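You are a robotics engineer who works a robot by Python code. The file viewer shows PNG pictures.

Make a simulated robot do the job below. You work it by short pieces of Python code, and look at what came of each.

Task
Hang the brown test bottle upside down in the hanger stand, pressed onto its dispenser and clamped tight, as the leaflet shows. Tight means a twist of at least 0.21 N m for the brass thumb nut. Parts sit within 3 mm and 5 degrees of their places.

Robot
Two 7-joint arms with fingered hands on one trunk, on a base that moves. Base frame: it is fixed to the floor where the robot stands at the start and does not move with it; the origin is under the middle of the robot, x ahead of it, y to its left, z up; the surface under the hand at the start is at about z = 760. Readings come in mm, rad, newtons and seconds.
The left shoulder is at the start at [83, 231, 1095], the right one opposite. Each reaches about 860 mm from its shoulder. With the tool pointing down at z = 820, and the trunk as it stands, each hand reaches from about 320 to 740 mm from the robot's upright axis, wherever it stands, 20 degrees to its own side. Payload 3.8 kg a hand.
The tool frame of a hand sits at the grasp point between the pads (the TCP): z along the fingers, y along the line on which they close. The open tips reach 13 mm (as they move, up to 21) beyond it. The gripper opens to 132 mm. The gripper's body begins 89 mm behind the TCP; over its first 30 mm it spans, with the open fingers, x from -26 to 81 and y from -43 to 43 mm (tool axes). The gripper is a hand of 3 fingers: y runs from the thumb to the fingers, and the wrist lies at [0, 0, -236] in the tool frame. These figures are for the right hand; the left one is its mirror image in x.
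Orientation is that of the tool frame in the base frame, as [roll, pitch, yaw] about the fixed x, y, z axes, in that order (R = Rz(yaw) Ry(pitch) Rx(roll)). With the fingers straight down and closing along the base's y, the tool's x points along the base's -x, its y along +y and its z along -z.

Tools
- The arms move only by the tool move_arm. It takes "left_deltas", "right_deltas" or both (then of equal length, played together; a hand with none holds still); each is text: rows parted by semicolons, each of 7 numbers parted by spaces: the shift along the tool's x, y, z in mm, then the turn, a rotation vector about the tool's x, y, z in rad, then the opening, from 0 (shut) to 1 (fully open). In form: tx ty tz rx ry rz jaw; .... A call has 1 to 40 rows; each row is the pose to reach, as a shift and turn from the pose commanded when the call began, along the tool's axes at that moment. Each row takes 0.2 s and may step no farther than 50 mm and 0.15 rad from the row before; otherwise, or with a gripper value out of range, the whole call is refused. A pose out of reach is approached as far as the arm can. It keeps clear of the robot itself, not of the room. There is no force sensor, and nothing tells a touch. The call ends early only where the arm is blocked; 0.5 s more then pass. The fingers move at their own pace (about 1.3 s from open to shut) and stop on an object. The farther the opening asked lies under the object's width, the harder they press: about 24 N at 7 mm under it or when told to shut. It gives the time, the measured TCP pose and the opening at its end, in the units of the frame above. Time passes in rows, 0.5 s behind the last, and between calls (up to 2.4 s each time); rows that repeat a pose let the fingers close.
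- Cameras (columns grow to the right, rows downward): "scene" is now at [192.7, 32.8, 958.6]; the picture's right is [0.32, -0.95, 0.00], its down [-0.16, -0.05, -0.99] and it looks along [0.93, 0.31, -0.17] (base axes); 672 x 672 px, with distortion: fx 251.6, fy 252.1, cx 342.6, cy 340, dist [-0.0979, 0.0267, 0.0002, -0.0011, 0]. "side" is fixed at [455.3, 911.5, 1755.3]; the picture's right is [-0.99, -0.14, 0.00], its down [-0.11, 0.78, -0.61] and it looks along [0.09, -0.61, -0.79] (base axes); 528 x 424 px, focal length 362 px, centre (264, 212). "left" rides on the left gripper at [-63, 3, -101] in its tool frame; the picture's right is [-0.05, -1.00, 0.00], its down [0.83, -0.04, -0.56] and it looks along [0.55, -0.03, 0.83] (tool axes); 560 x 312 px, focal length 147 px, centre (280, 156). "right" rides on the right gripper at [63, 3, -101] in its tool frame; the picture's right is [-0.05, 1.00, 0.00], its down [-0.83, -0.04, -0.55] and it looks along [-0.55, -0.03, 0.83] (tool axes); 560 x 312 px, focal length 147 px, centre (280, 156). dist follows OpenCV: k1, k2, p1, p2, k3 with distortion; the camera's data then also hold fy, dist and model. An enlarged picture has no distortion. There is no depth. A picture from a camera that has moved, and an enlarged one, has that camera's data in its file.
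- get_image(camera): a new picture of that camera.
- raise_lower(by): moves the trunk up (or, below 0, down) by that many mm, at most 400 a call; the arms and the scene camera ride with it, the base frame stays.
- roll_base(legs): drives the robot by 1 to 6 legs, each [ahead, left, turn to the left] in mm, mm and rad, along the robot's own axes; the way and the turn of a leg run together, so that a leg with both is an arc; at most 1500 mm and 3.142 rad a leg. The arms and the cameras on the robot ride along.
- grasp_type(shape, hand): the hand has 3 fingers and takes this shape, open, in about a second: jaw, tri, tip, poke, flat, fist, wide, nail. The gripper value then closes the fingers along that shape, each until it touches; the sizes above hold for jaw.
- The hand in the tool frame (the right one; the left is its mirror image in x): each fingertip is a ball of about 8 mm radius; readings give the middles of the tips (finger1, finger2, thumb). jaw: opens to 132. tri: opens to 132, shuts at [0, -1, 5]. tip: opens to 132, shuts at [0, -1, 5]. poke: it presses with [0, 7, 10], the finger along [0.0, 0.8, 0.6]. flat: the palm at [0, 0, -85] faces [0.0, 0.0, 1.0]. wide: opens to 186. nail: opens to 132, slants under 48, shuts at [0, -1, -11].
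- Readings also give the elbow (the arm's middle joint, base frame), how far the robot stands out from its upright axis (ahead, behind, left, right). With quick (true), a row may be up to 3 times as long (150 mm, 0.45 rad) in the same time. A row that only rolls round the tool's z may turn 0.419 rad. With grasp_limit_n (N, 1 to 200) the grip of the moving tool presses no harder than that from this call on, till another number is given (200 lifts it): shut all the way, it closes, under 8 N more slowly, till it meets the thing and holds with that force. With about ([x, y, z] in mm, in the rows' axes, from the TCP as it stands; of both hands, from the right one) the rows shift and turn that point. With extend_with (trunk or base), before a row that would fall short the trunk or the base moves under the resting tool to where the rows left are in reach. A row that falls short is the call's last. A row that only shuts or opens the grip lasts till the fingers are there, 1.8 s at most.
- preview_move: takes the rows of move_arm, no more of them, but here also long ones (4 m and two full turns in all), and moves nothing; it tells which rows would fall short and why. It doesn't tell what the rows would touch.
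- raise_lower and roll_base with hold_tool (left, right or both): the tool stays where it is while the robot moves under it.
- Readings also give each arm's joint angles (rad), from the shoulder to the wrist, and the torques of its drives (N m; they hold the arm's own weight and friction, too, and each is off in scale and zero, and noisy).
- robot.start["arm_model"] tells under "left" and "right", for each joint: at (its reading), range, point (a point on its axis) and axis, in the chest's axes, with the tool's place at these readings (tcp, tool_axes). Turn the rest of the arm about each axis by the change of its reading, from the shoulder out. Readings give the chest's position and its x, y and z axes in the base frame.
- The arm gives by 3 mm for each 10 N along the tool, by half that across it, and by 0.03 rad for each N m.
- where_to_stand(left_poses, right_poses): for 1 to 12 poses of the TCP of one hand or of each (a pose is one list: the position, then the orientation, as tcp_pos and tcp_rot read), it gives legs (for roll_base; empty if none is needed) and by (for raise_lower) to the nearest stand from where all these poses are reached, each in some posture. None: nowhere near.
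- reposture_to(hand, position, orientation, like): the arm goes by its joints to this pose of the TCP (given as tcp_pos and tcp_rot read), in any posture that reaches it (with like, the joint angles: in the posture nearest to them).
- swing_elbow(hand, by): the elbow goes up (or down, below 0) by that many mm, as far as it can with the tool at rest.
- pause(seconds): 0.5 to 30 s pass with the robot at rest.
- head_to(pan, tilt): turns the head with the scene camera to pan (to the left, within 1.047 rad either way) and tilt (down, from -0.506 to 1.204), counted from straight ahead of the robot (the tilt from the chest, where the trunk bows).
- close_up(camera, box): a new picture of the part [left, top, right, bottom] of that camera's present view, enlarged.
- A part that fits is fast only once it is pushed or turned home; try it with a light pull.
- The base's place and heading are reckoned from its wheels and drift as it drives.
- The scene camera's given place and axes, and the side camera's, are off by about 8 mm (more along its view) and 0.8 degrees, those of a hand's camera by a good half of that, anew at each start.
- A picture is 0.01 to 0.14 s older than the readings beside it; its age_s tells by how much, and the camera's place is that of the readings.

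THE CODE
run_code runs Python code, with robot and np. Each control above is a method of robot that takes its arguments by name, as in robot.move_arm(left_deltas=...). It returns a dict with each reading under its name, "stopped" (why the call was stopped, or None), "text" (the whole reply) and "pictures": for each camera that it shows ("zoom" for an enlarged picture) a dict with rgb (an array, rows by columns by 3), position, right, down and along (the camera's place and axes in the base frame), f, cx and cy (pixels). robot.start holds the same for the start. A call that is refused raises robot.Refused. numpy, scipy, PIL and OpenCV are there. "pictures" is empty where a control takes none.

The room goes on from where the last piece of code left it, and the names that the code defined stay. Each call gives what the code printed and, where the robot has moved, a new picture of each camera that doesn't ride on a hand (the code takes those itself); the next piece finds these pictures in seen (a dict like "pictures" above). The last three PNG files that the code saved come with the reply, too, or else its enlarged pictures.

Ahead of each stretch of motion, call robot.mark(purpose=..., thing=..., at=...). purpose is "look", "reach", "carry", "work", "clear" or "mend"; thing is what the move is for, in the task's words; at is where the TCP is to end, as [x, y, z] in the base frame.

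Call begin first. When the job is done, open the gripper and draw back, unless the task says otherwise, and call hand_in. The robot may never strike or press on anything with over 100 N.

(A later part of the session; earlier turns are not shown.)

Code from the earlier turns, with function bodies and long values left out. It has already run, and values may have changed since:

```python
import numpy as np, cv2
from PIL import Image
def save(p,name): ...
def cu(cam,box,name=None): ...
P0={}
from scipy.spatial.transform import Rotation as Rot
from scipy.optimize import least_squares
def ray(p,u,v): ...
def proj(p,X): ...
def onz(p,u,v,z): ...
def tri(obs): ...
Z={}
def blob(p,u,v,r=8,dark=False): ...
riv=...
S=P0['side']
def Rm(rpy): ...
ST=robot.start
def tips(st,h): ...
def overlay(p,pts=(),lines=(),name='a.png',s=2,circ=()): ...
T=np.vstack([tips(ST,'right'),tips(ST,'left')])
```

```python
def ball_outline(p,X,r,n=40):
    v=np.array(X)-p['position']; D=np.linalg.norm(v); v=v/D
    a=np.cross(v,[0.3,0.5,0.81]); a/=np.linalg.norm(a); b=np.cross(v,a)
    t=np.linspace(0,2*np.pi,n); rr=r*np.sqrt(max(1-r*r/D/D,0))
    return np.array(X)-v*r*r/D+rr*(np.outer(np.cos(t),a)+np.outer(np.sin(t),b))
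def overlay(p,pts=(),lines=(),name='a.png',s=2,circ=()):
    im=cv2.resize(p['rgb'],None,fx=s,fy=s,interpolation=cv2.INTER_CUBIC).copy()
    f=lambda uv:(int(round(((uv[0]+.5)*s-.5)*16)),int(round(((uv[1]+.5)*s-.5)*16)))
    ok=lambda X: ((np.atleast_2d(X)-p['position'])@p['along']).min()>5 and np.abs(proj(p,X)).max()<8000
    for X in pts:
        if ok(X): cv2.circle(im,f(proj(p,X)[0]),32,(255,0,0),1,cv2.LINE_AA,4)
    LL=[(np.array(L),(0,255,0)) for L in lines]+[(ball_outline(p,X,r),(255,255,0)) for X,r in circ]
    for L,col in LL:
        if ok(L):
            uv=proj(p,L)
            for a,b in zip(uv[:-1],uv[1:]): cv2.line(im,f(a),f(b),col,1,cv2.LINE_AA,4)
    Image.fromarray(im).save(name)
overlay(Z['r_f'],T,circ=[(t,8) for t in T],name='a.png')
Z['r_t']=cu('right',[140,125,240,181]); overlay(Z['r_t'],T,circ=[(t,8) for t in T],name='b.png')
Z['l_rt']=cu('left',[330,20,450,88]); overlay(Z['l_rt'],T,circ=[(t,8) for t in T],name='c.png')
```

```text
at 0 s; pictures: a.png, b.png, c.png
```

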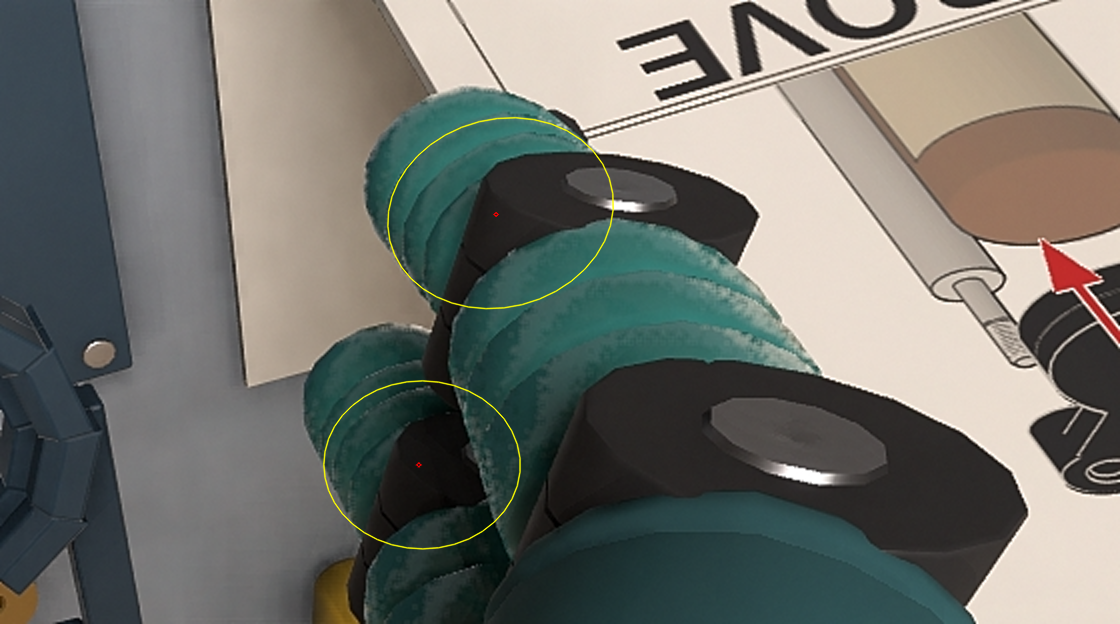

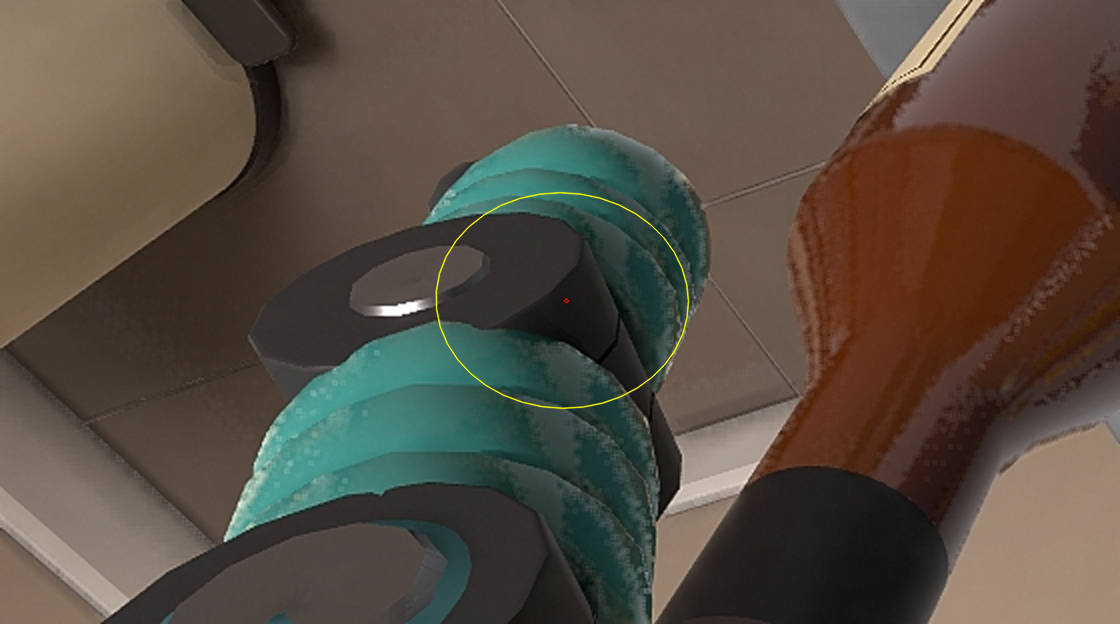

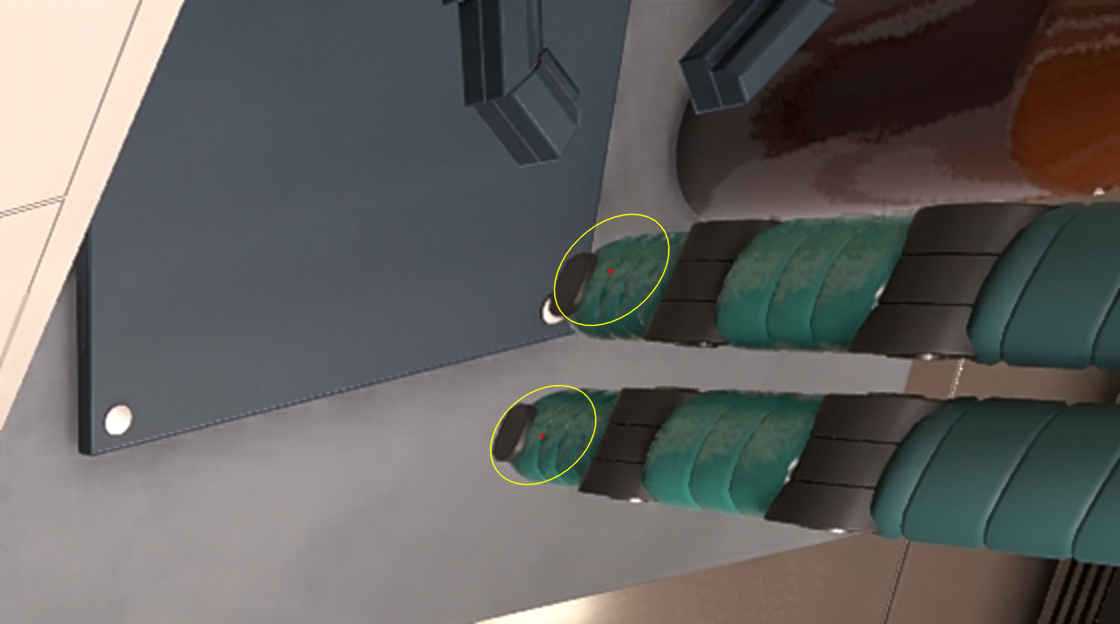

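```python
OBS=[]   # (cam, pic, u, v, name, sigma_px_in_pic, stand)
KNOWN={}
def add(cam,p,u,v,name,sig=1.5,stand=0,s=1):
    u=(u+.5)/s-.5; v=(v+.5)/s-.5
    OBS.append((cam,{k:x for k,x in p.items() if k!='rgb'},u,v,name,sig/s,stand))
def nomtips(st,h):
    sx=1 if h=='right' else -1
    return np.array(st[h+'_tcp_pos'])+np.array([[12*sx,74.3,5],[-12*sx,74.3,5],[0,-75,4]])@Rm(st[h+'_tcp_rot']).T
for h in ('right','left'):
    for i,t in enumerate(nomtips(ST,h)): KNOWN[h[0]+'t%d'%i]=(t,0.5)
add('side',Z['sd_rt'],321,606,'rt1',6,s=2); add('side',Z['sd_rt'],509,628,'rt0',6,s=2)
add('side',Z['sd_lt'],409,632,'lt0',8,s=2); add('side',Z['sd_lt'],671,657,'lt1',8,s=2)
add('scene',Z['sc_t'],320,376,'rt0',6); add('scene',Z['sc_t'],303,417,'rt1',8)
add('right',Z['r_f'],474,184,'rt0',8,s=2); add('right',Z['r_f'],399,409,'rt1',8,s=2); add('right',Z['r_t'],588,232,'rt2',10,s=2)
add('left',Z['l_rt'],545,438,'rt0',8,s=2); add('left',Z['l_rt'],612,286,'rt1',8,s=2)
add('left',Z['l_rt'],118,419,'FL',2,s=2)
add('right',Z['r_f'],99,353,'BL',2,s=2)
cm={'sc_base':'scene','r_base':'right','sd':'side'}
for k,o in riv.items():
    for n,u,v,r in o: add(cm[n],Z[n],u,v,k,1.0)
add('scene',Z['sc_fork'],126,490,'nut',1.5); add('side',Z['sd_disp'],391,297,'nut',1.5); add('right',Z['r_base'],354,305,'nut',1.5)
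add('scene',Z['sc_fork'],139,130,'cork',2); add('side',Z['sd_disp'],150,78,'cork',2)
add('scene',Z['sc_top'],340,149,'stud',3); add('side',Z['sd_top'],215,101,'stud',1.5)
add('right',Z['r_bottle'],212,256,'mouth',1.5); add('side',Z['sd_top'],380,270,'mouth',1.5)
add('scene',Z['sc_base'],169.5,146,'postfoot',2.5); add('side',Z['sd'],312.5,350,'postfoot',2); add('right',Z['r_base'],312,238,'postfoot',2.5)
CAMS=['scene','side','left','right']
CAL={c:np.zeros(6) for c in CAMS}; STAND={0:np.zeros(3)}
def corr(cam,p,cal=None,stand=0,stands=None):
    c=(cal or CAL)[cam]; q=dict(p)
    R=np.stack([p['right'],p['down'],p['along']],1).astype(float)
    pos=np.array(p['position'])+R@c[:3]; R=R@Rot.from_rotvec(c[3:]).as_matrix()
    if cam!='side' and stand:
        s=(stands or STAND)[stand]; Q=Rot.from_rotvec([0,0,s[2]]).as_matrix(); pos=Q@pos+[s[0],s[1],0]; R=Q@R
    q['position']=pos; q['right'],q['down'],q['along']=R.T
    return q
PT={}
def extra(P):
    r=[]
    zs=[P[k][2] for k in ('FL','FR','BL','BR')]
    r+=[(z-np.mean(zs))/0.2 for z in zs]
    r+=list((P['FL']+P['BR']-P['FR']-P['BL'])[:2]/0.2)
    r.append((np.linalg.norm(P['FL']-P['BR'])-np.linalg.norm(P['FR']-P['BL']))/0.3)
    r+=list((P['stud']-P['postfoot'])[:2]/0.5)
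    r.append((P['postfoot'][2]-np.mean(zs)+1)/1.0)
    return r
EXTRA=[extra]
def bundle(verbose=True):
    names=sorted({o[4] for o in OBS}); sts=sorted({o[6] for o in OBS}-{0})
    for s in sts: STAND.setdefault(s,np.zeros(3))
    for n in names:
        if n not in PT:
            PT[n]=KNOWN[n][0] if n in KNOWN else tri([(corr(o[0],o[1],stand=o[6]),o[2],o[3]) for o in OBS if o[4]==n])[0]
    x0=np.concatenate([CAL[c] for c in CAMS]+[STAND[s] for s in sts]+[PT[n] for n in names])
    def un(x):
        cal={c:x[6*i:6*i+6] for i,c in enumerate(CAMS)}; k=24
        st={s:x[k+3*i:k+3*i+3] for i,s in enumerate(sts)}; k+=3*len(sts)
        return cal,st,{n:x[k+3*i:k+3*i+3] for i,n in enumerate(names)}
    def res(x):
        cal,st,P=un(x); r=[]
        for cam,p,u,v,n,sg,s in OBS:
            q=corr(cam,p,cal,s,st); sg2=np.hypot(sg,p['f']*(0.0015 if cam in('left','right') else 0.0003))
            r+=list((proj(q,P[n])[0]-[u,v])/sg2)
        for c in CAMS:
            k=1 if c in('scene','side') else .55
            r+=list(cal[c][:3]/(k*np.array([5,5,8])))+list(cal[c][3:]/(k*0.009))
        for s in sts: r+=list(st[s]/[20,20,0.03])
        for n in names:
            if n in KNOWN: r+=list((P[n]-KNOWN[n][0])/KNOWN[n][1])
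        for e in EXTRA: r+=list(e(P))
        return np.array(r)
    sol=least_squares(res,x0,x_scale='jac'); cal,st,P=un(sol.x)
    CAL.update(cal); STAND.update(st); PT.update(P)
    cov=np.linalg.pinv(sol.jac.T@sol.jac); _,_,SD=un(np.sqrt(np.diag(cov)))
    if verbose:
        print('chi2',2*sol.cost,len(sol.fun)-len(x0))
        for c in CAMS: print(c,CAL[c][:3],np.degrees(CAL[c][3:]))
        for s in sts: print('stand',s,STAND[s][:2],np.degrees(STAND[s][2]))
        for n in names:
            if n not in KNOWN: print(n,PT[n],'+-',SD[n])
        for i,o in enumerate(OBS):
            e=sol.fun[2*i:2*i+2]
            if np.abs(e).max()>2.2: print('  resid',i,o[0],o[4],e)
bundle()
```

```text
chi2 29.2352917815895 57
scene [-4.24 -5.11 12.58] [-0.16  0.44 -0.7 ]
side [-1.55 -1.29 -1.29] [-0.13 -0.55  0.17]
left [-1.09 -0.31 -2.44] [-0.02 -0.16 -0.14]
right [ 0.04  4.45 -2.52] [-0.29  0.16 -0.01]
BL [498.42  88.99 774.56] +- [1.19 0.8  1.44]
BR [536.16 -37.87 774.59] +- [1.28 1.1  1.44]
FL [352.95  45.72 774.6 ] +- [0.75 0.65 1.43]
FR [390.67 -81.16 774.59] +- [0.86 1.04 1.44]
cork [679.64  77.21 904.04] +- [1.9  1.45 1.4 ]
mouth [ 442.86 -132.06  959.91] +- [1.15 1.41 1.38]
nut [586.54  67.47 777.24] +- [1.52 1.1  1.54]
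postfoot [506.14  22.39 773.1 ] +- [1.19 0.89 1.63]
stud [ 506.21   22.59 1141.88] +- [1.14 0.84 1.15]
at 0 s; pictures: none, as the robot has not moved
```

```python
H=cv2.getPerspectiveTransform(np.float32([[192,71],[552,82],[77,583],[501,603]]),np.float32([[76,66],[76,-66],[-76,66],[-76,-66]]))
def h(u,v): 
    x=H@[u,v,1]; return x[:2]/x[2]
for n,uv in dict(nutc=(365,111),nutL=(323,112),nutR=(408,112),nutT=(370,68),discL=(229,320),discR=(437,312),discF=(316,436),rib1=(321,260),rib2=(362,261),rib3=(303,368),rib4=(345,369),barL=(294,469),barR=(322,470),fork1=(261,79),fork2=(479,86),fork3=(216,309),in1=(277,139),in2=(444,144),cBL=(175,45),cFR=(527,641)).items(): print(n,h(*uv))
Z['r_fork']=cu('right',[265,128,385,196],'a.png')
Z['sd_fork']=cu('side',[280,130,320,162],'b.png')
Z['sc_fork2']=cu('scene',[400,325,515,400],'c.png')
```

```text
nutc [64.14  0.14]
nutL [63.35 15.23]
nutR [ 64.26 -15.4 ]
nutT [78.93  0.85]
discL [-3.14 34.58]
discR [  1.55 -35.01]
discF [-34.94  -1.  ]
rib1 [15.84  6.97]
rib2 [15.99 -7.14]
rib3 [-16.17   6.92]
rib4 [-15.98  -7.04]
barL [-44.09   4.36]
barR [-44.04  -4.68]
fork1 [73.96 40.03]
fork2 [ 73.86 -39.76]
fork3 [-0.05 39.71]
in1 [53.83 30.  ]
in2 [ 53.98 -29.87]
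cBL [84.95 74.5 ]
cFR [-84.93 -74.98]
at 0 s; pictures: a.png, b.png, c.png
```

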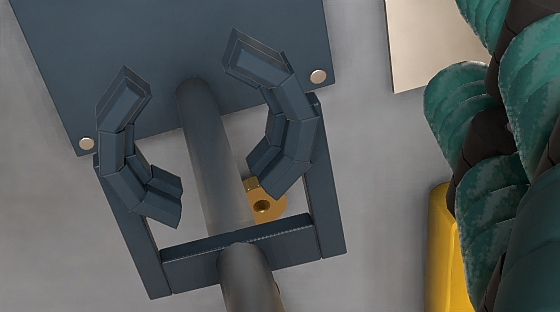

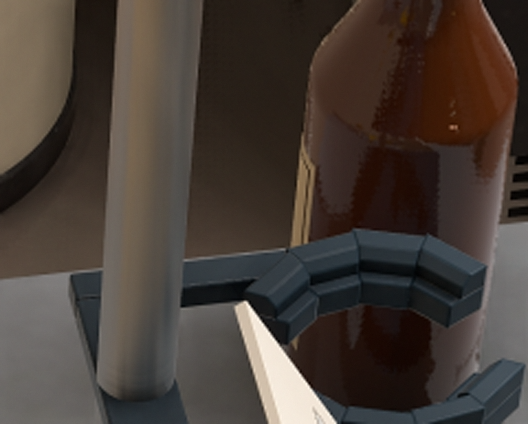

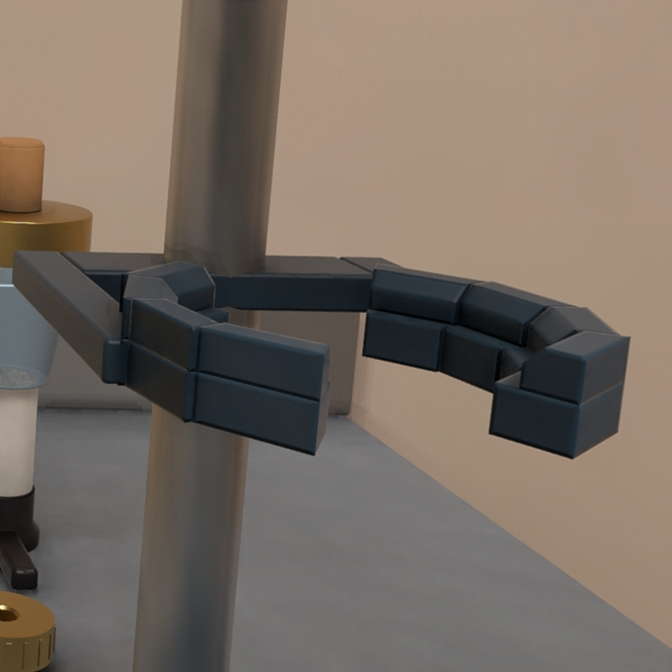

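```python
def standframe():
    C=np.mean([PT[k] for k in ('FL','FR','BL','BR')],0)
    ex=PT['BL']+PT['BR']-PT['FL']-PT['FR']; ey=PT['BL']+PT['FL']-PT['BR']-PT['FR']
    yaw=(np.arctan2(ex[1],ex[0])+np.arctan2(ey[1],ey[0])-np.pi/2)/2
    return C,yaw
C,YAW=standframe(); print(C,np.degrees(YAW))
def Rz(a): return Rot.from_rotvec([0,0,a]).as_matrix()
def W(x,y,z): return np.array([C[0],C[1],0])+Rz(YAW)@[x,y,z]
def toS(X): return Rz(YAW).T@(np.array(X)-[C[0],C[1],0])
def prof(p,u,v,ax):
    o,d=ray(p,u,v); t=((np.array(ax[:2])-o[:2])@d[:2])/(d[:2]@d[:2]); X=o+t*d
    return round(float(np.cross(d[:2]/np.linalg.norm(d[:2]),X[:2]-ax[:2]).item()),1),round(float(X[2]),1)
Z['sc_disp']=cu('scene',[375,320,435,430],'a.png')
Z['sc_bot']=cu('scene',[500,295,672,575],'b.png')
Z['sc_nut']=cu('scene',[380,392,420,432],'c.png')
q=corr('right',Z['r_fork']); qs=corr('scene',Z['sc_fork2']); qd=corr('side',Z['sd_fork'])
print('frame back corner R top',toS(tri([(q,150,299),(qd,70,274),(qs,374,257)])[0]))
print('frame back corner L top',toS(tri([(q,347,251),(qs,14,252)])[0]))
print('ring R front outer top',toS(tri([(q,123,66),(qs,630,338)])[0]))
print('ring L front outer top',toS(tri([(q,233,27),(qs,197,327)])[0]),toS(tri([(q,233,27),(qs,329,348)])[0]))
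```

```text
[444.55   3.92 774.58] 16.563402680166508
frame back corner R top [ 74.28 -39.08 901.09]
frame back corner L top [ 72.81  40.1  901.23]
ring R front outer top [-42.07 -16.6  914.72]
ring L front outer top [-35.1   27.01 909.17] [-40.25  19.33 910.96]
at 0 s; pictures: a.png, b.png, c.png
```

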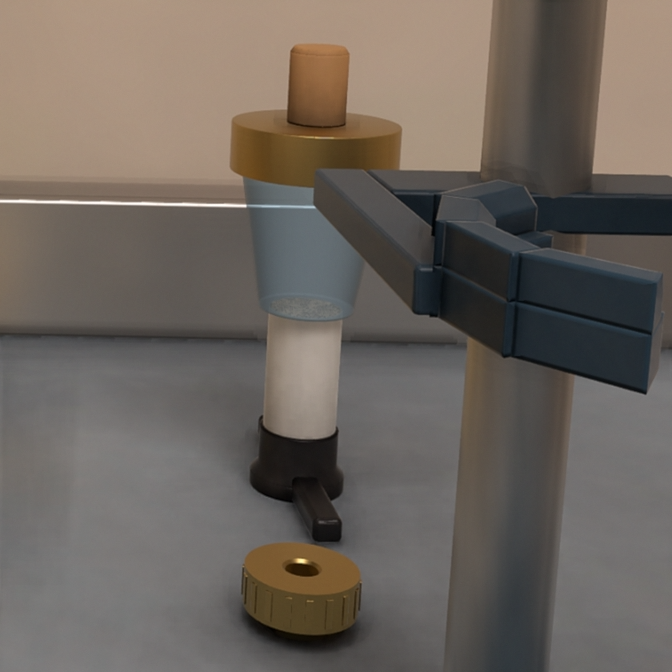

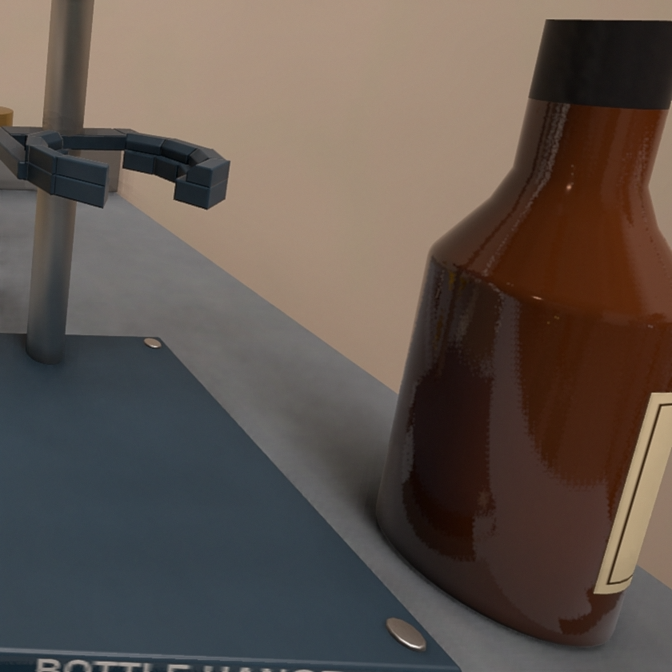

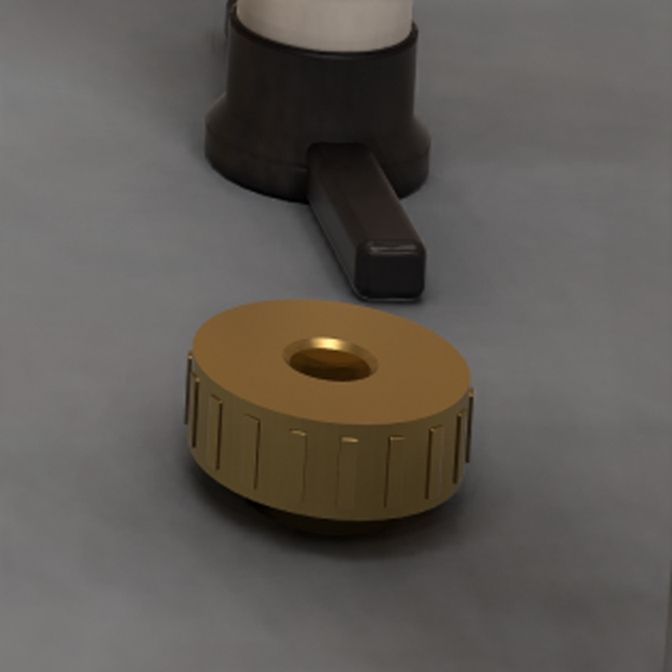

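```python
import warnings; warnings.filterwarnings('ignore')
q=corr('scene',Z['sc_disp']); ax=PT['cork']
for n,uv in dict(corkTL=(290,50),corkTR=(350,52),corkBL=(287,119),corkBR=(347,121),colTL=(231,122),colTR=(402,130),colBL=(230,166),coneTL=(244,176),coneBL=(261,303),coneBR=(352,308),stemL=(268,322),stemR=(342,322),stemBL=(263,425),footTL=(259,424),footL=(250,474),footR=(344,480)).items(): print(n,prof(q,*uv,ax))
q=corr('scene',Z['sc_nut']); ax=PT['nut']
for n,uv in dict(TL=(191,350),TR=(471,377),BL=(187,450),BR=(466,475),holeL=(283,354),holeR=(378,362)).items(): print('nut',n,prof(q,*uv,ax))
print('bar end',onz(q,390,249,770),onz(q,390,300,762))
q=corr('side',Z['sd_disp']); a=onz(q,72,320,770); b=onz(q,274,293,770); print('bar',a,b,np.degrees(np.arctan2(*(a-b)[1::-1])),(a+b)/2,np.linalg.norm(a-b))
q=corr('scene',Z['sc_bot']); ax=PT['mouth']
for n,uv in dict(top=(546,20),capB=(529,98),neck=(515,165),sh=(429,255),mid=(405,370),bot=(376,510)).items(): print('bot',n,prof(q,*uv,ax))
q=corr('side',Z['sd_top'])
for n,uv in dict(L=(346,268),R=(412,272),iL=(356,269),iR=(404,271)).items(): print('mouth',n,prof(q,*uv,ax))
ax=PT['stud']
for n,uv in dict(L=(182,185),R=(239,189),sL=(199,186),sR=(221,187)).items(): print('post',n,prof(q,*uv,ax))
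q=corr('scene',Z['sc_top'])
for n,uv in dict(tipL=(320,152),thrTL=(307,172),thrTR=(368,162),thrBL=(299,288),postL=(241,438)).items(): print('stud',n,prof(q,*uv,ax))
q=corr('side',Z['sd_plate'])
for z in (775,780,785):
  print(z,'hole',onz(q,299,320,z),'disc',onz(q,252,140,z),'dia',np.linalg.norm(onz(q,158,140,z)-onz(q,348,140,z)), 'rib',onz(q,257,125,z+14))
```

```text
corkTL (9.0, 903.4)
corkTR (-9.1, 903.5)
corkBL (8.8, 881.5)
corkBR (-9.5, 881.9)
colTL (26.0, 879.8)
colTR (-26.0, 880.2)
colBL (25.7, 865.7)
coneTL (21.2, 862.6)
coneBL (13.9, 821.2)
coneBR (-14.4, 822.0)
stemL (11.4, 815.0)
stemR (-11.6, 817.1)
stemBL (11.3, 780.1)
footTL (12.6, 780.3)
footL (14.7, 762.9)
footR (-15.2, 764.3)
nut TL (14.9, 776.4)
nut TR (-15.3, 777.3)
nut BL (14.7, 764.4)
nut BR (-15.4, 765.8)
nut holeL (4.9, 777.0)
nut holeR (-5.4, 777.5)
bar end [633.6   64.06 770.  ] [636.56  63.85 762.  ]
bar [719.9   92.37 770.  ] [637.49  65.6  770.  ] 17.993339826979824 [678.69  78.98 770.  ] 86.64366995552662
bot top (14.4, 961.7)
bot capB (14.2, 935.7)
bot neck (13.9, 912.3)
bot sh (29.2, 873.9)
bot mid (29.2, 825.9)
bot bot (29.2, 762.0)
mouth L (14.1, 960.0)
mouth R (-12.9, 961.1)
mouth iL (10.0, 959.9)
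mouth iR (-9.6, 961.1)
post L (9.7, 1107.5)
post R (-9.9, 1106.9)
post sL (3.9, 1107.3)
post sR (-3.7, 1107.3)
stud tipL (2.6, 1142.2)
stud thrTL (4.1, 1140.1)
stud thrTR (-3.7, 1139.6)
stud thrBL (3.9, 1125.7)
stud postL (10.1, 1107.7)
775 hole [345.96 672.84 775.  ] disc [365.94 612.96 775.  ] dia 70.49797844434109 rib [365.71 611.6  789.  ]
780 hole [346.52 674.06 780.  ] disc [366.4  614.48 780.  ] dia 70.13906794213302 rib [366.18 613.15 794.  ]
785 hole [347.08 675.27 785.  ] disc [366.86 616.   785.  ] dia 69.78015743992508 rib [366.65 614.7  799.  ]
at 0 s; pictures: none, as the robot has not moved
```

```python
Sq=corr('side',P0['side']); Rq=corr('right',P0['right']); Lq=corr('left',P0['left']); Cq=corr('scene',P0['scene'])
print('table FR corner',toS(onz(Rq,185,77,760)),toS(onz(Sq,338,150,760)),'BR',toS(onz(Sq,197,160,760)),'FL',toS(onz(Lq,100,152,760)))
print('bottle',toS(PT['mouth']),'disp',toS(PT['cork']),'nut',toS(PT['nut']),'robot',toS([0,0,0]))
print('leaf top R',toS(tri([(Cq,347,236),(Sq,299,153)])[0]),'top L',toS(onz(Sq,336,283,1023)),'bot R',toS(onz(Rq,343,66,762)),'baseBR',toS(onz(Sq,282,209,762)),'baseBL',toS(onz(Sq,307,328,762)),'FL',toS(onz(Sq,374,318,762)))
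print('other leaf',toS(onz(Sq,218,302,1023)),toS(onz(Sq,284,332,762)))
print('tray',toS(onz(Sq,209,212,790)),toS(onz(Sq,261,211,790)))
print('fridge',toS(onz(Rq,130,82,0)),toS(onz(Rq,75,110,0)),toS(onz(Sq,325,150,0)),'bin',toS(onz(Rq,160,125,0)))
Z['l_base']=cu('left',[230,70,400,190],'a.png')
Z['r_floor']=cu('right',[100,0,380,156],'b.png')
Z['sd_base']=cu('side',[340,160,500,320],'c.png')
```

```text
table FR corner [-169.68 -188.09  760.  ] [-167.01 -160.46  760.  ] BR [ 393.49 -189.26  760.  ] FL [-156.21 1048.45  760.  ]
bottle [ -40.38 -129.86  959.91] disp [246.22   3.23 904.04] nut [154.21  20.43 777.24] robot [-427.22  122.97    0.  ]
leaf top R [  65.09  108.25 1025.97] top L [  66.92  526.8  1023.  ] bot R [-84.32 110.65 762.  ] baseBR [106.37 102.83 762.  ] baseBL [110.22 527.64 762.  ] FL [-83.01 527.23 762.  ]
other leaf [ 329.51  533.08 1023.  ] [175.48 529.33 762.  ]
tray [357.2  100.05 790.  ] [182.69 122.15 790.  ]
fridge [-336.05 -987.03    0.  ] [ -330.57 -1530.44     0.  ] [-410.15 -957.09   -0.  ] bin [  -29.69 -1030.46     0.  ]
at 0 s; pictures: a.png, b.png, c.png
```

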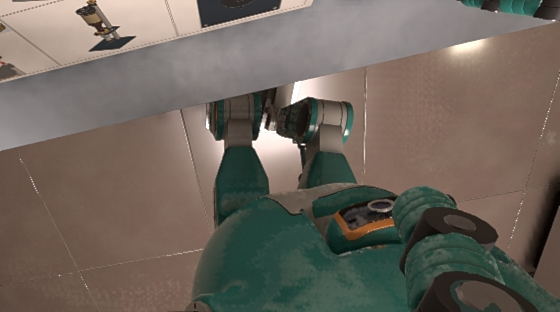

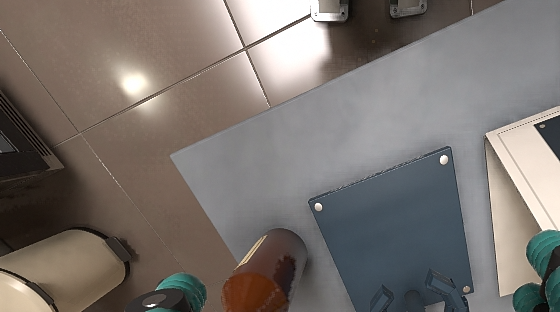

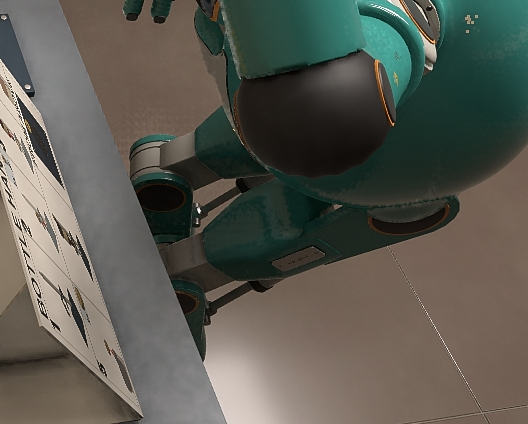

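```python
AM=ST['arm_model']
def rot(a,t):
    K=np.array([[0,-a[2],a[1]],[a[2],0,-a[0]],[-a[1],a[0],0]]); return np.eye(3)+np.sin(t)*K+(1-np.cos(t))*K@K
for hh in AM:
    AM[hh]['A']=np.array(AM[hh]['axis']); AM[hh]['A']/=np.linalg.norm(AM[hh]['A'],axis=1)[:,None]
    AM[hh]['P']=np.array(AM[hh]['point'])
def chest_of(st): return np.array(st['chest position']),np.array(st['chest axes']).T
def fk(hand,q,chest):
    m=AM[hand]; R=chest[1].copy(); t=chest[0].copy(); pts=[]; axs=[]
    for i in range(7):
        p=m['P'][i]; pts.append(R@p+t); axs.append(R@m['A'][i])
        Ri=rot(m['A'][i],q[i]-m['at'][i]); t=R@(p-Ri@p)+t; R=R@Ri
    return R@np.array(m['tcp'])+t,R@np.array(m['tool_axes']).T,np.array(pts),np.array(axs)
CH0=chest_of(ST)
for hh in ('left','right'):
    p,R,pts,_=fk(hh,ST[hh+'_joint angles'],CH0); print(hh,p,R.round(2).tolist(),pts)
def ik(hand,p,R,chest,q0,iters=60):
    lo,hi=np.array(AM[hand]['range']).T; q=np.clip(np.array(q0,float),lo,hi)
    for it in range(iters):
        pp,RR,pts,axs=fk(hand,q,chest)
        e=np.r_[(p-pp)/300,Rot.from_matrix(R@RR.T).as_rotvec()]
        if np.linalg.norm(e)<5e-4: return q,True
        J=np.vstack([np.cross(axs,pp-pts).T/300,axs.T])
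        free=np.ones(7)
        for k in range(2):
            Jf=J*free; dq=Jf.T@np.linalg.solve(Jf@Jf.T+1e-3*np.eye(6),e)
            bad=((q<=lo+1e-6)&(dq<0))|((q>=hi-1e-6)&(dq>0))
            if not bad.any(): break
            free[bad]=0
        n=np.abs(dq).max(); dq*=min(1,.4/max(n,1e-9)); q=np.clip(q+dq,lo,hi)
    return q,False
def down(yaw):  # tool z down, tool y at world angle yaw
    y=np.array([np.cos(yaw),np.sin(yaw),0]); z=np.array([0,0,-1.]); return np.stack([np.cross(y,z),y,z],1)
def pose(p,R): return [float(x) for x in list(p)+list(Rot.from_matrix(R).as_euler('xyz'))]
dp=PT['cork']*[1,1,0]+[0,0,898]; npk=PT['nut']*[1,1,0]+[0,0,775]; top=W(64,0,1145)
for nm,kw in {'L disp':dict(left_poses=[pose(dp,down(np.pi/2))]),'R disp':dict(right_poses=[pose(dp,down(np.pi/2))]),'L nut':dict(left_poses=[pose(npk,down(np.pi/2))]),'R nut':dict(right_poses=[pose(npk,down(np.pi/2))]),'R top':dict(right_poses=[pose(top,down(np.pi/2))]),'L top':dict(left_poses=[pose(top,down(np.pi/2))])}.items():
    r=robot.where_to_stand(**kw); print(nm,r['text'])
```

```text
left [ 297.81  223.07 1176.96] [[-1.0, 0.0, -0.0], [0.0, 1.0, -0.0], [0.0, -0.0, -1.0]] [[  58.96  174.6  1064.89]
 [  82.8   232.   1094.87]
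 [ 120.11  309.   1140.01]
 [ 219.39  470.9  1265.46]
 [ 255.01  401.02 1327.04]
 [ 297.82  223.12 1413.32]
 [ 297.83  223.13 1358.31]]
right [369.99 -36.52 987.48] [[-1.0, -0.0, 0.0], [-0.0, 1.0, -0.0], [-0.0, -0.0, -1.0]] [[  58.96 -173.2  1064.89]
 [  87.86 -234.09 1079.8 ]
 [ 180.5  -261.91 1078.97]
 [ 404.26 -302.13 1091.09]
 [ 412.47 -214.37 1137.84]
 [ 369.16  -36.37 1223.88]
 [ 369.33  -36.38 1168.83]]
L disp legs: [[75.0, 0.0, 0.0], [0.0, 0.0, -0.262]]
by: 0.0
R disp legs: [[150.0, 150.0, 0.0]]
by: 0.0
L nut legs: [[75.0, 0.0, 0.0]]
by: 0.0
R nut legs: [[75.0, 75.0, 0.0]]
by: 0.0
R top legs: [[75.0, 75.0, 0.0]]
by: 0.0
L top legs: [[75.0, 0.0, 0.0]]
by: 0.0
at 0 s; pictures: scene, side
```

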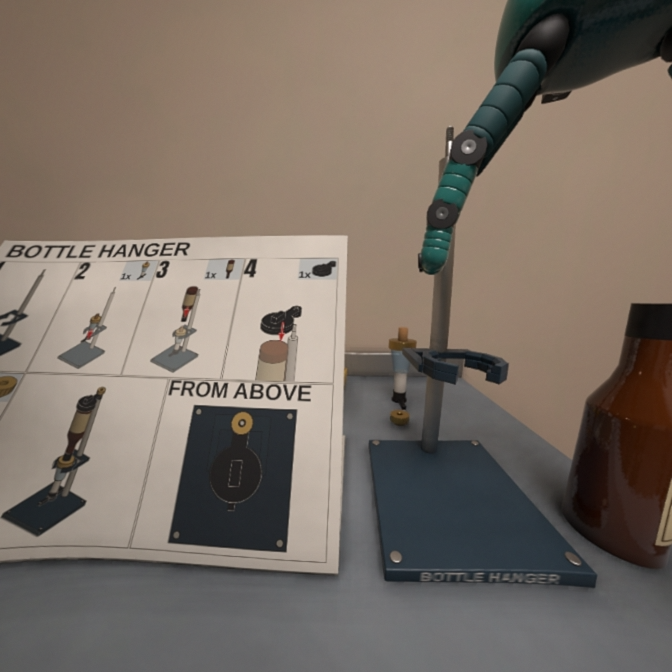

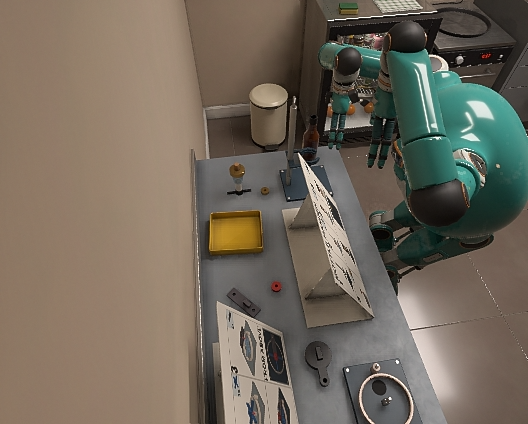

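```python
import time
def segpts(a,b,step=12): 
    n=max(2,int(np.linalg.norm(np.array(b)-a)/step)+1); return np.linspace(a,b,n)
def obstacles(bottle=True):
    O={}
    O['post']=(np.array([W(64,0,z) for z in range(775,1143,8)]),10)
    L=[W(-84+150*t,y,762+263*t) for t in np.linspace(0,1,22) for y in np.linspace(108,528,30)]
    O['leaf']=(np.array(L),2)
    O['fork']=(np.array([W(x,y,902) for x in range(-35,76,10) for y in (-35,35)]),8)
    if bottle: O['bottle']=(np.array([[PT['mouth'][0],PT['mouth'][1],z] for z in range(770,950,10)]),29)
    return O
OB=obstacles()
from scipy.spatial.distance import cdist
def armspheres(hand,q,chest):
    p,R,pts,_=fk(hand,q,chest)
    a=segpts(pts[1],pts[3],25); b=segpts(pts[3],pts[5],20); c=segpts(pts[5],p-R[:,2]*110,20)
    return np.vstack([a,b,c]),np.r_[[52]*len(a),[44]*len(b),[42]*len(c)],pts,p,R
def clearance(hand,q,chest,O=None,skip=()):
    X,r,pts,p,R=armspheres(hand,q,chest); out={}
    for k,(Pn,rr) in (O or OB).items():
        if k not in skip: out[k]=round(float((cdist(X,Pn)-r[:,None]).min()-rr))
    n=int(np.linalg.norm(pts[3]-pts[1])/25)+1
    cc=chest[0]+chest[1]@[0,0,-70]
    out['self']=round(float((np.linalg.norm(X[n-3:]-cc,axis=1)-r[n-3:]).min()-185))
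    return out
def chest_at(x,y,hd,ch=None):  # stand-frame base pose
    ch=ch or CH0; Q=Rz(YAW+np.radians(hd)); return (W(x,y,0)+Q@ch[0],Q@ch[1])
rng=np.random.default_rng(0)
def solutions(hand,p,R,chest,n=14):
    lo,hi=np.array(AM[hand]['range']).T; out=[]
    for i in range(n):
        q,ok=ik(hand,p,R,chest,lo+(hi-lo)*rng.uniform(.15,.85,7),40)
        if ok: out.append(q)
    return out
def best(hand,p,R,chest,n=14,skip=()):
    lo,hi=np.array(AM[hand]['range']).T; b=None
    for q in solutions(hand,p,R,chest,n):
        c=clearance(hand,q,chest,skip=skip); m=min(c.values())
        if b is None or m>b[0]: b=(m,q,c)
    return b
def side(az,up=1):  # horizontal tool, z along stand azimuth az (deg), tool x up (1) or down(-1)
    z=Rz(YAW+np.radians(az))[:,0]; x=np.array([0,0,up*1.]); return np.stack([x,np.cross(z,x),z],1)
bp=PT['mouth']*[1,1,0]+[0,0,820]
t0=time.time()
for b in [(-427,123,-16.6),(-350,100,-16.6),(-400,-60,10),(-380,-100,25),(-330,-330,65),(-150,-450,90),(0,-470,90)]:
    ch=chest_at(*b); print('BASE',b)
    for nm,hand,p,R,sk in [('dispL','left',dp,down(1.5),()),('dispR','right',dp,down(1.5),()),('nutL','left',npk,down(1.5),()),('nutR','right',npk,down(1.5),()),('topL','left',top,down(1.5),('post',)),('topR','right',top,down(1.5),('post',)),('botpickR','right',bp,side(45),('bottle',)),('botplaceR','right',W(0,0,1060),side(45,-1),('post',))]:
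        r=best(hand,p,R,ch,10,sk); print('  ',nm,None if r is None else (r[2],r[1].round(1).tolist()))
print(time.time()-t0)
```

```text
BASE (-427, 123, -16.6)
   dispL ({'post': 68, 'leaf': 56, 'fork': 154, 'bottle': 252, 'self': 178}, [2.2, 0.5, -1.6, 0.5, -1.3, 1.6, -1.1])
   dispR None
   nutL ({'post': -10, 'leaf': 3, 'fork': 3, 'bottle': 126, 'self': 48}, [1.5, -0.3, 0.7, 1.3, -0.7, -2.0, 1.4])
   nutR ({'post': -19, 'leaf': 77, 'fork': 31, 'bottle': 50, 'self': 151}, [2.1, 0.3, -1.6, 0.9, 1.8, -1.3, -0.5])
   topL ({'leaf': 182, 'fork': 305, 'bottle': 285, 'self': 215}, [2.5, 0.7, -1.3, 1.2, 2.0, -2.0, 2.6])
   topR ({'leaf': 210, 'fork': 305, 'bottle': 254, 'self': 197}, [2.6, 0.6, -1.4, 1.0, -1.1, 1.9, 2.7])
   botpickR ({'post': 224, 'leaf': 277, 'fork': 158, 'self': 182}, [0.2, 0.5, 0.1, 2.0, 1.9, -0.8, 0.3])
   botplaceR ({'leaf': 190, 'fork': 119, 'bottle': 65, 'self': 156}, [1.3, 1.3, -0.7, 2.5, 0.3, -0.4, -0.4])
BASE (-350, 100, -16.6)
   dispL ({'post': 86, 'leaf': 146, 'fork': 154, 'bottle': 252, 'self': 191}, [2.7, 0.5, -2.6, 1.2, -0.4, 1.0, -1.1])
   dispR ({'post': 37, 'leaf': 164, 'fork': 154, 'bottle': 97, 'self': 148}, [2.2, 0.3, -1.4, 0.7, 1.7, -1.6, -0.6])
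   nutL ({'post': 39, 'leaf': -35, 'fork': 31, 'bottle': 175, 'self': 227}, [1.8, 0.8, -1.3, 1.7, 1.4, -1.5, 2.8])
   nutR ({'post': 3, 'leaf': 79, 'fork': 31, 'bottle': -13, 'self': 153}, [1.6, 0.3, -0.9, 1.3, 1.1, -1.8, -0.3])
   topL ({'leaf': 206, 'fork': 305, 'bottle': 285, 'self': 228}, [3.0, 0.8, -1.9, 1.5, 2.5, -1.6, 2.6])
   topR ({'leaf': 210, 'fork': 304, 'bottle': 228, 'self': 215}, [2.6, 0.7, -1.3, 1.4, -1.0, 1.8, 3.0])
   botpickR ({'post': 224, 'leaf': 277, 'fork': 158, 'self': 167}, [0.0, 0.5, 0.1, 2.2, -1.3, 0.9, -2.9])
   botplaceR None
BASE (-400, -60, 10)
   dispL None
   dispR ({'post': 77, 'leaf': 164, 'fork': 154, 'bottle': 92, 'self': 186}, [2.0, 0.5, -1.0, 0.8, 1.4, -1.8, -0.3])
   nutL ({'post': 25, 'leaf': -5, 'fork': 31, 'bottle': 175, 'self': 182}, [2.2, 0.5, -1.9, 1.2, -1.1, 1.1, -1.0])
   nutR ({'post': 24, 'leaf': 79, 'fork': 31, 'bottle': 99, 'self': 203}, [2.0, 0.6, -1.5, 1.3, 1.6, -1.4, 0.1])
   topL ({'leaf': 210, 'fork': 305, 'bottle': 285, 'self': 206}, [2.8, 0.7, -1.7, 1.2, 2.4, -1.7, 2.1])
   topR None
   botpickR ({'post': 224, 'leaf': 277, 'fork': 158, 'self': 128}, [-0.2, 0.6, -0.3, 2.5, -1.2, 0.0, 3.0])
   botplaceR None
BASE (-380, -100, 25)
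   dispL None
   dispR ({'post': 108, 'leaf': 165, 'fork': 154, 'bottle': 101, 'self': 233}, [1.8, 0.8, -0.8, 1.3, 1.4, -1.9, 0.0])
   nutL ({'post': 8, 'leaf': 7, 'fork': 31, 'bottle': 175, 'self': 126}, [2.4, 0.1, -2.1, 1.0, -0.8, 1.0, -1.3])
   nutR ({'post': 32, 'leaf': 79, 'fork': 31, 'bottle': 86, 'self': 227}, [1.5, 0.8, -0.9, 1.6, 1.3, -1.7, 0.3])
   topL ({'leaf': 210, 'fork': 305, 'bottle': 285, 'self': 176}, [2.7, 0.5, -1.5, 1.0, -0.9, 1.8, -1.1])
   topR ({'leaf': 210, 'fork': 296, 'bottle': 193, 'self': 248}, [3.0, 1.0, -1.9, 1.6, 2.4, -1.6, 0.2])
   botpickR ({'post': 224, 'leaf': 277, 'fork': 158, 'self': 94}, [-0.5, 0.4, -0.3, 2.5, -2.8, -0.2, -1.8])
   botplaceR None
BASE (-330, -330, 65)
   dispL None
   dispR ({'post': 128, 'leaf': 165, 'fork': 154, 'bottle': 168, 'self': 279}, [1.5, 1.4, -0.7, 1.5, -1.6, 1.8, -2.7])
   nutL None
   nutR ({'post': 39, 'leaf': 79, 'fork': 31, 'bottle': 153, 'self': 267}, [1.3, 1.2, -0.8, 1.7, -1.8, 1.6, -2.4])
   topL None
   topR ({'leaf': 210, 'fork': 305, 'bottle': 205, 'self': 247}, [-0.4, 2.6, 1.5, 1.4, 2.2, -1.9, 0.7])
   botpickR ({'post': 224, 'leaf': 277, 'fork': 158, 'self': -2}, [-0.2, 0.3, -0.9, 2.4, -1.8, -1.1, 3.0])
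   botplaceR None
BASE (-150, -450, 90)
   dispL None
   dispR ({'post': 128, 'leaf': 165, 'fork': 154, 'bottle': 221, 'self': 281}, [0.9, 1.4, -0.1, 1.9, 1.5, -1.9, 1.0])
   nutL None
   nutR ({'post': 39, 'leaf': 79, 'fork': 31, 'bottle': 175, 'self': 249}, [0.9, 1.0, -0.2, 1.9, 1.1, -2.0, 1.1])
   topL None
   topR ({'leaf': 210, 'fork': 300, 'bottle': 223, 'self': 274}, [2.5, 1.3, -1.2, 1.6, -1.0, 2.0, -1.7])
   botpickR ({'post': 224, 'leaf': 277, 'fork': 158, 'self': 13}, [0.4, 0.0, -1.1, 2.0, -1.8, -2.0, 2.7])
   botplaceR ({'leaf': 190, 'fork': 119, 'bottle': 65, 'self': 49}, [2.9, 0.3, -2.2, 2.2, -1.6, 1.9, -1.8])
BASE (0, -470, 90)
   dispL None
   dispR ({'post': 128, 'leaf': 165, 'fork': 154, 'bottle': 252, 'self': 270}, [1.5, 1.2, -0.6, 2.0, -1.6, 1.9, -1.7])
   nutL ({'post': -30, 'leaf': 74, 'fork': 26, 'bottle': -23, 'self': 93}, [1.7, -0.0, -0.8, 1.1, 0.8, -1.8, 0.8])
   nutR ({'post': 39, 'leaf': 79, 'fork': 31, 'bottle': 175, 'self': 237}, [2.5, 0.8, -2.4, 1.9, -1.1, 0.7, -1.8])
   topL ({'leaf': 210, 'fork': 305, 'bottle': 227, 'self': 182}, [2.5, 0.5, -1.1, 1.1, 1.9, -2.0, 0.9])
   topR ({'leaf': 210, 'fork': 305, 'bottle': 285, 'self': 232}, [3.0, 0.9, -2.0, 1.4, -0.7, 1.6, -1.9])
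   botpickR None
   botplaceR ({'leaf': 190, 'fork': 119, 'bottle': 65, 'self': 94}, [2.9, 0.0, -2.1, 1.7, 1.6, -2.0, 1.0])
11.73855185508728
at 0 s; pictures: none, as the robot has not moved
```

```python
Z['lf4']=cu('scene',[245,330,305,390],'a.png')
Z['lf6']=cu('scene',[50,380,125,455],'b.png')
Z['sd_bot']=cu('side',[288,110,338,166],'c.png')
def oncyl(p,u,v,ax,r):
    o,d=ray(p,u,v); oo=o[:2]-ax[:2]; a=d[:2]@d[:2]; b=oo@d[:2]; c=oo@oo-r*r; t=(-b-np.sqrt(max(b*b-a*c,0)))/a; X=o+t*d
    return round(np.degrees(np.arctan2(X[1]-ax[1],X[0]-ax[0])-YAW),1),round(X[2],1)
q=corr('scene',Z['sc_bot']); print(oncyl(q,651,394,PT['mouth'],29.3),oncyl(q,594,594,PT['mouth'],29.3))
q=corr('right',Z['r_bottle']); print(oncyl(q,291,41,PT['mouth'],29.3),oncyl(q,254,87,PT['mouth'],29.3))
q=corr('side',Z['sd_fork']); print(oncyl(q,316,165,PT['mouth'],29.3),oncyl(q,308,250,PT['mouth'],29.3))
```

```text
(np.float64(-185.3), np.float64(854.6)) (np.float64(-184.0), np.float64(784.5))
(np.float64(-185.8), np.float64(789.0)) (np.float64(-181.4), np.float64(859.9))
(np.float64(16.5), np.float64(854.7)) (np.float64(17.3), np.float64(823.2))
at 0 s; pictures: a.png, b.png, c.png
```

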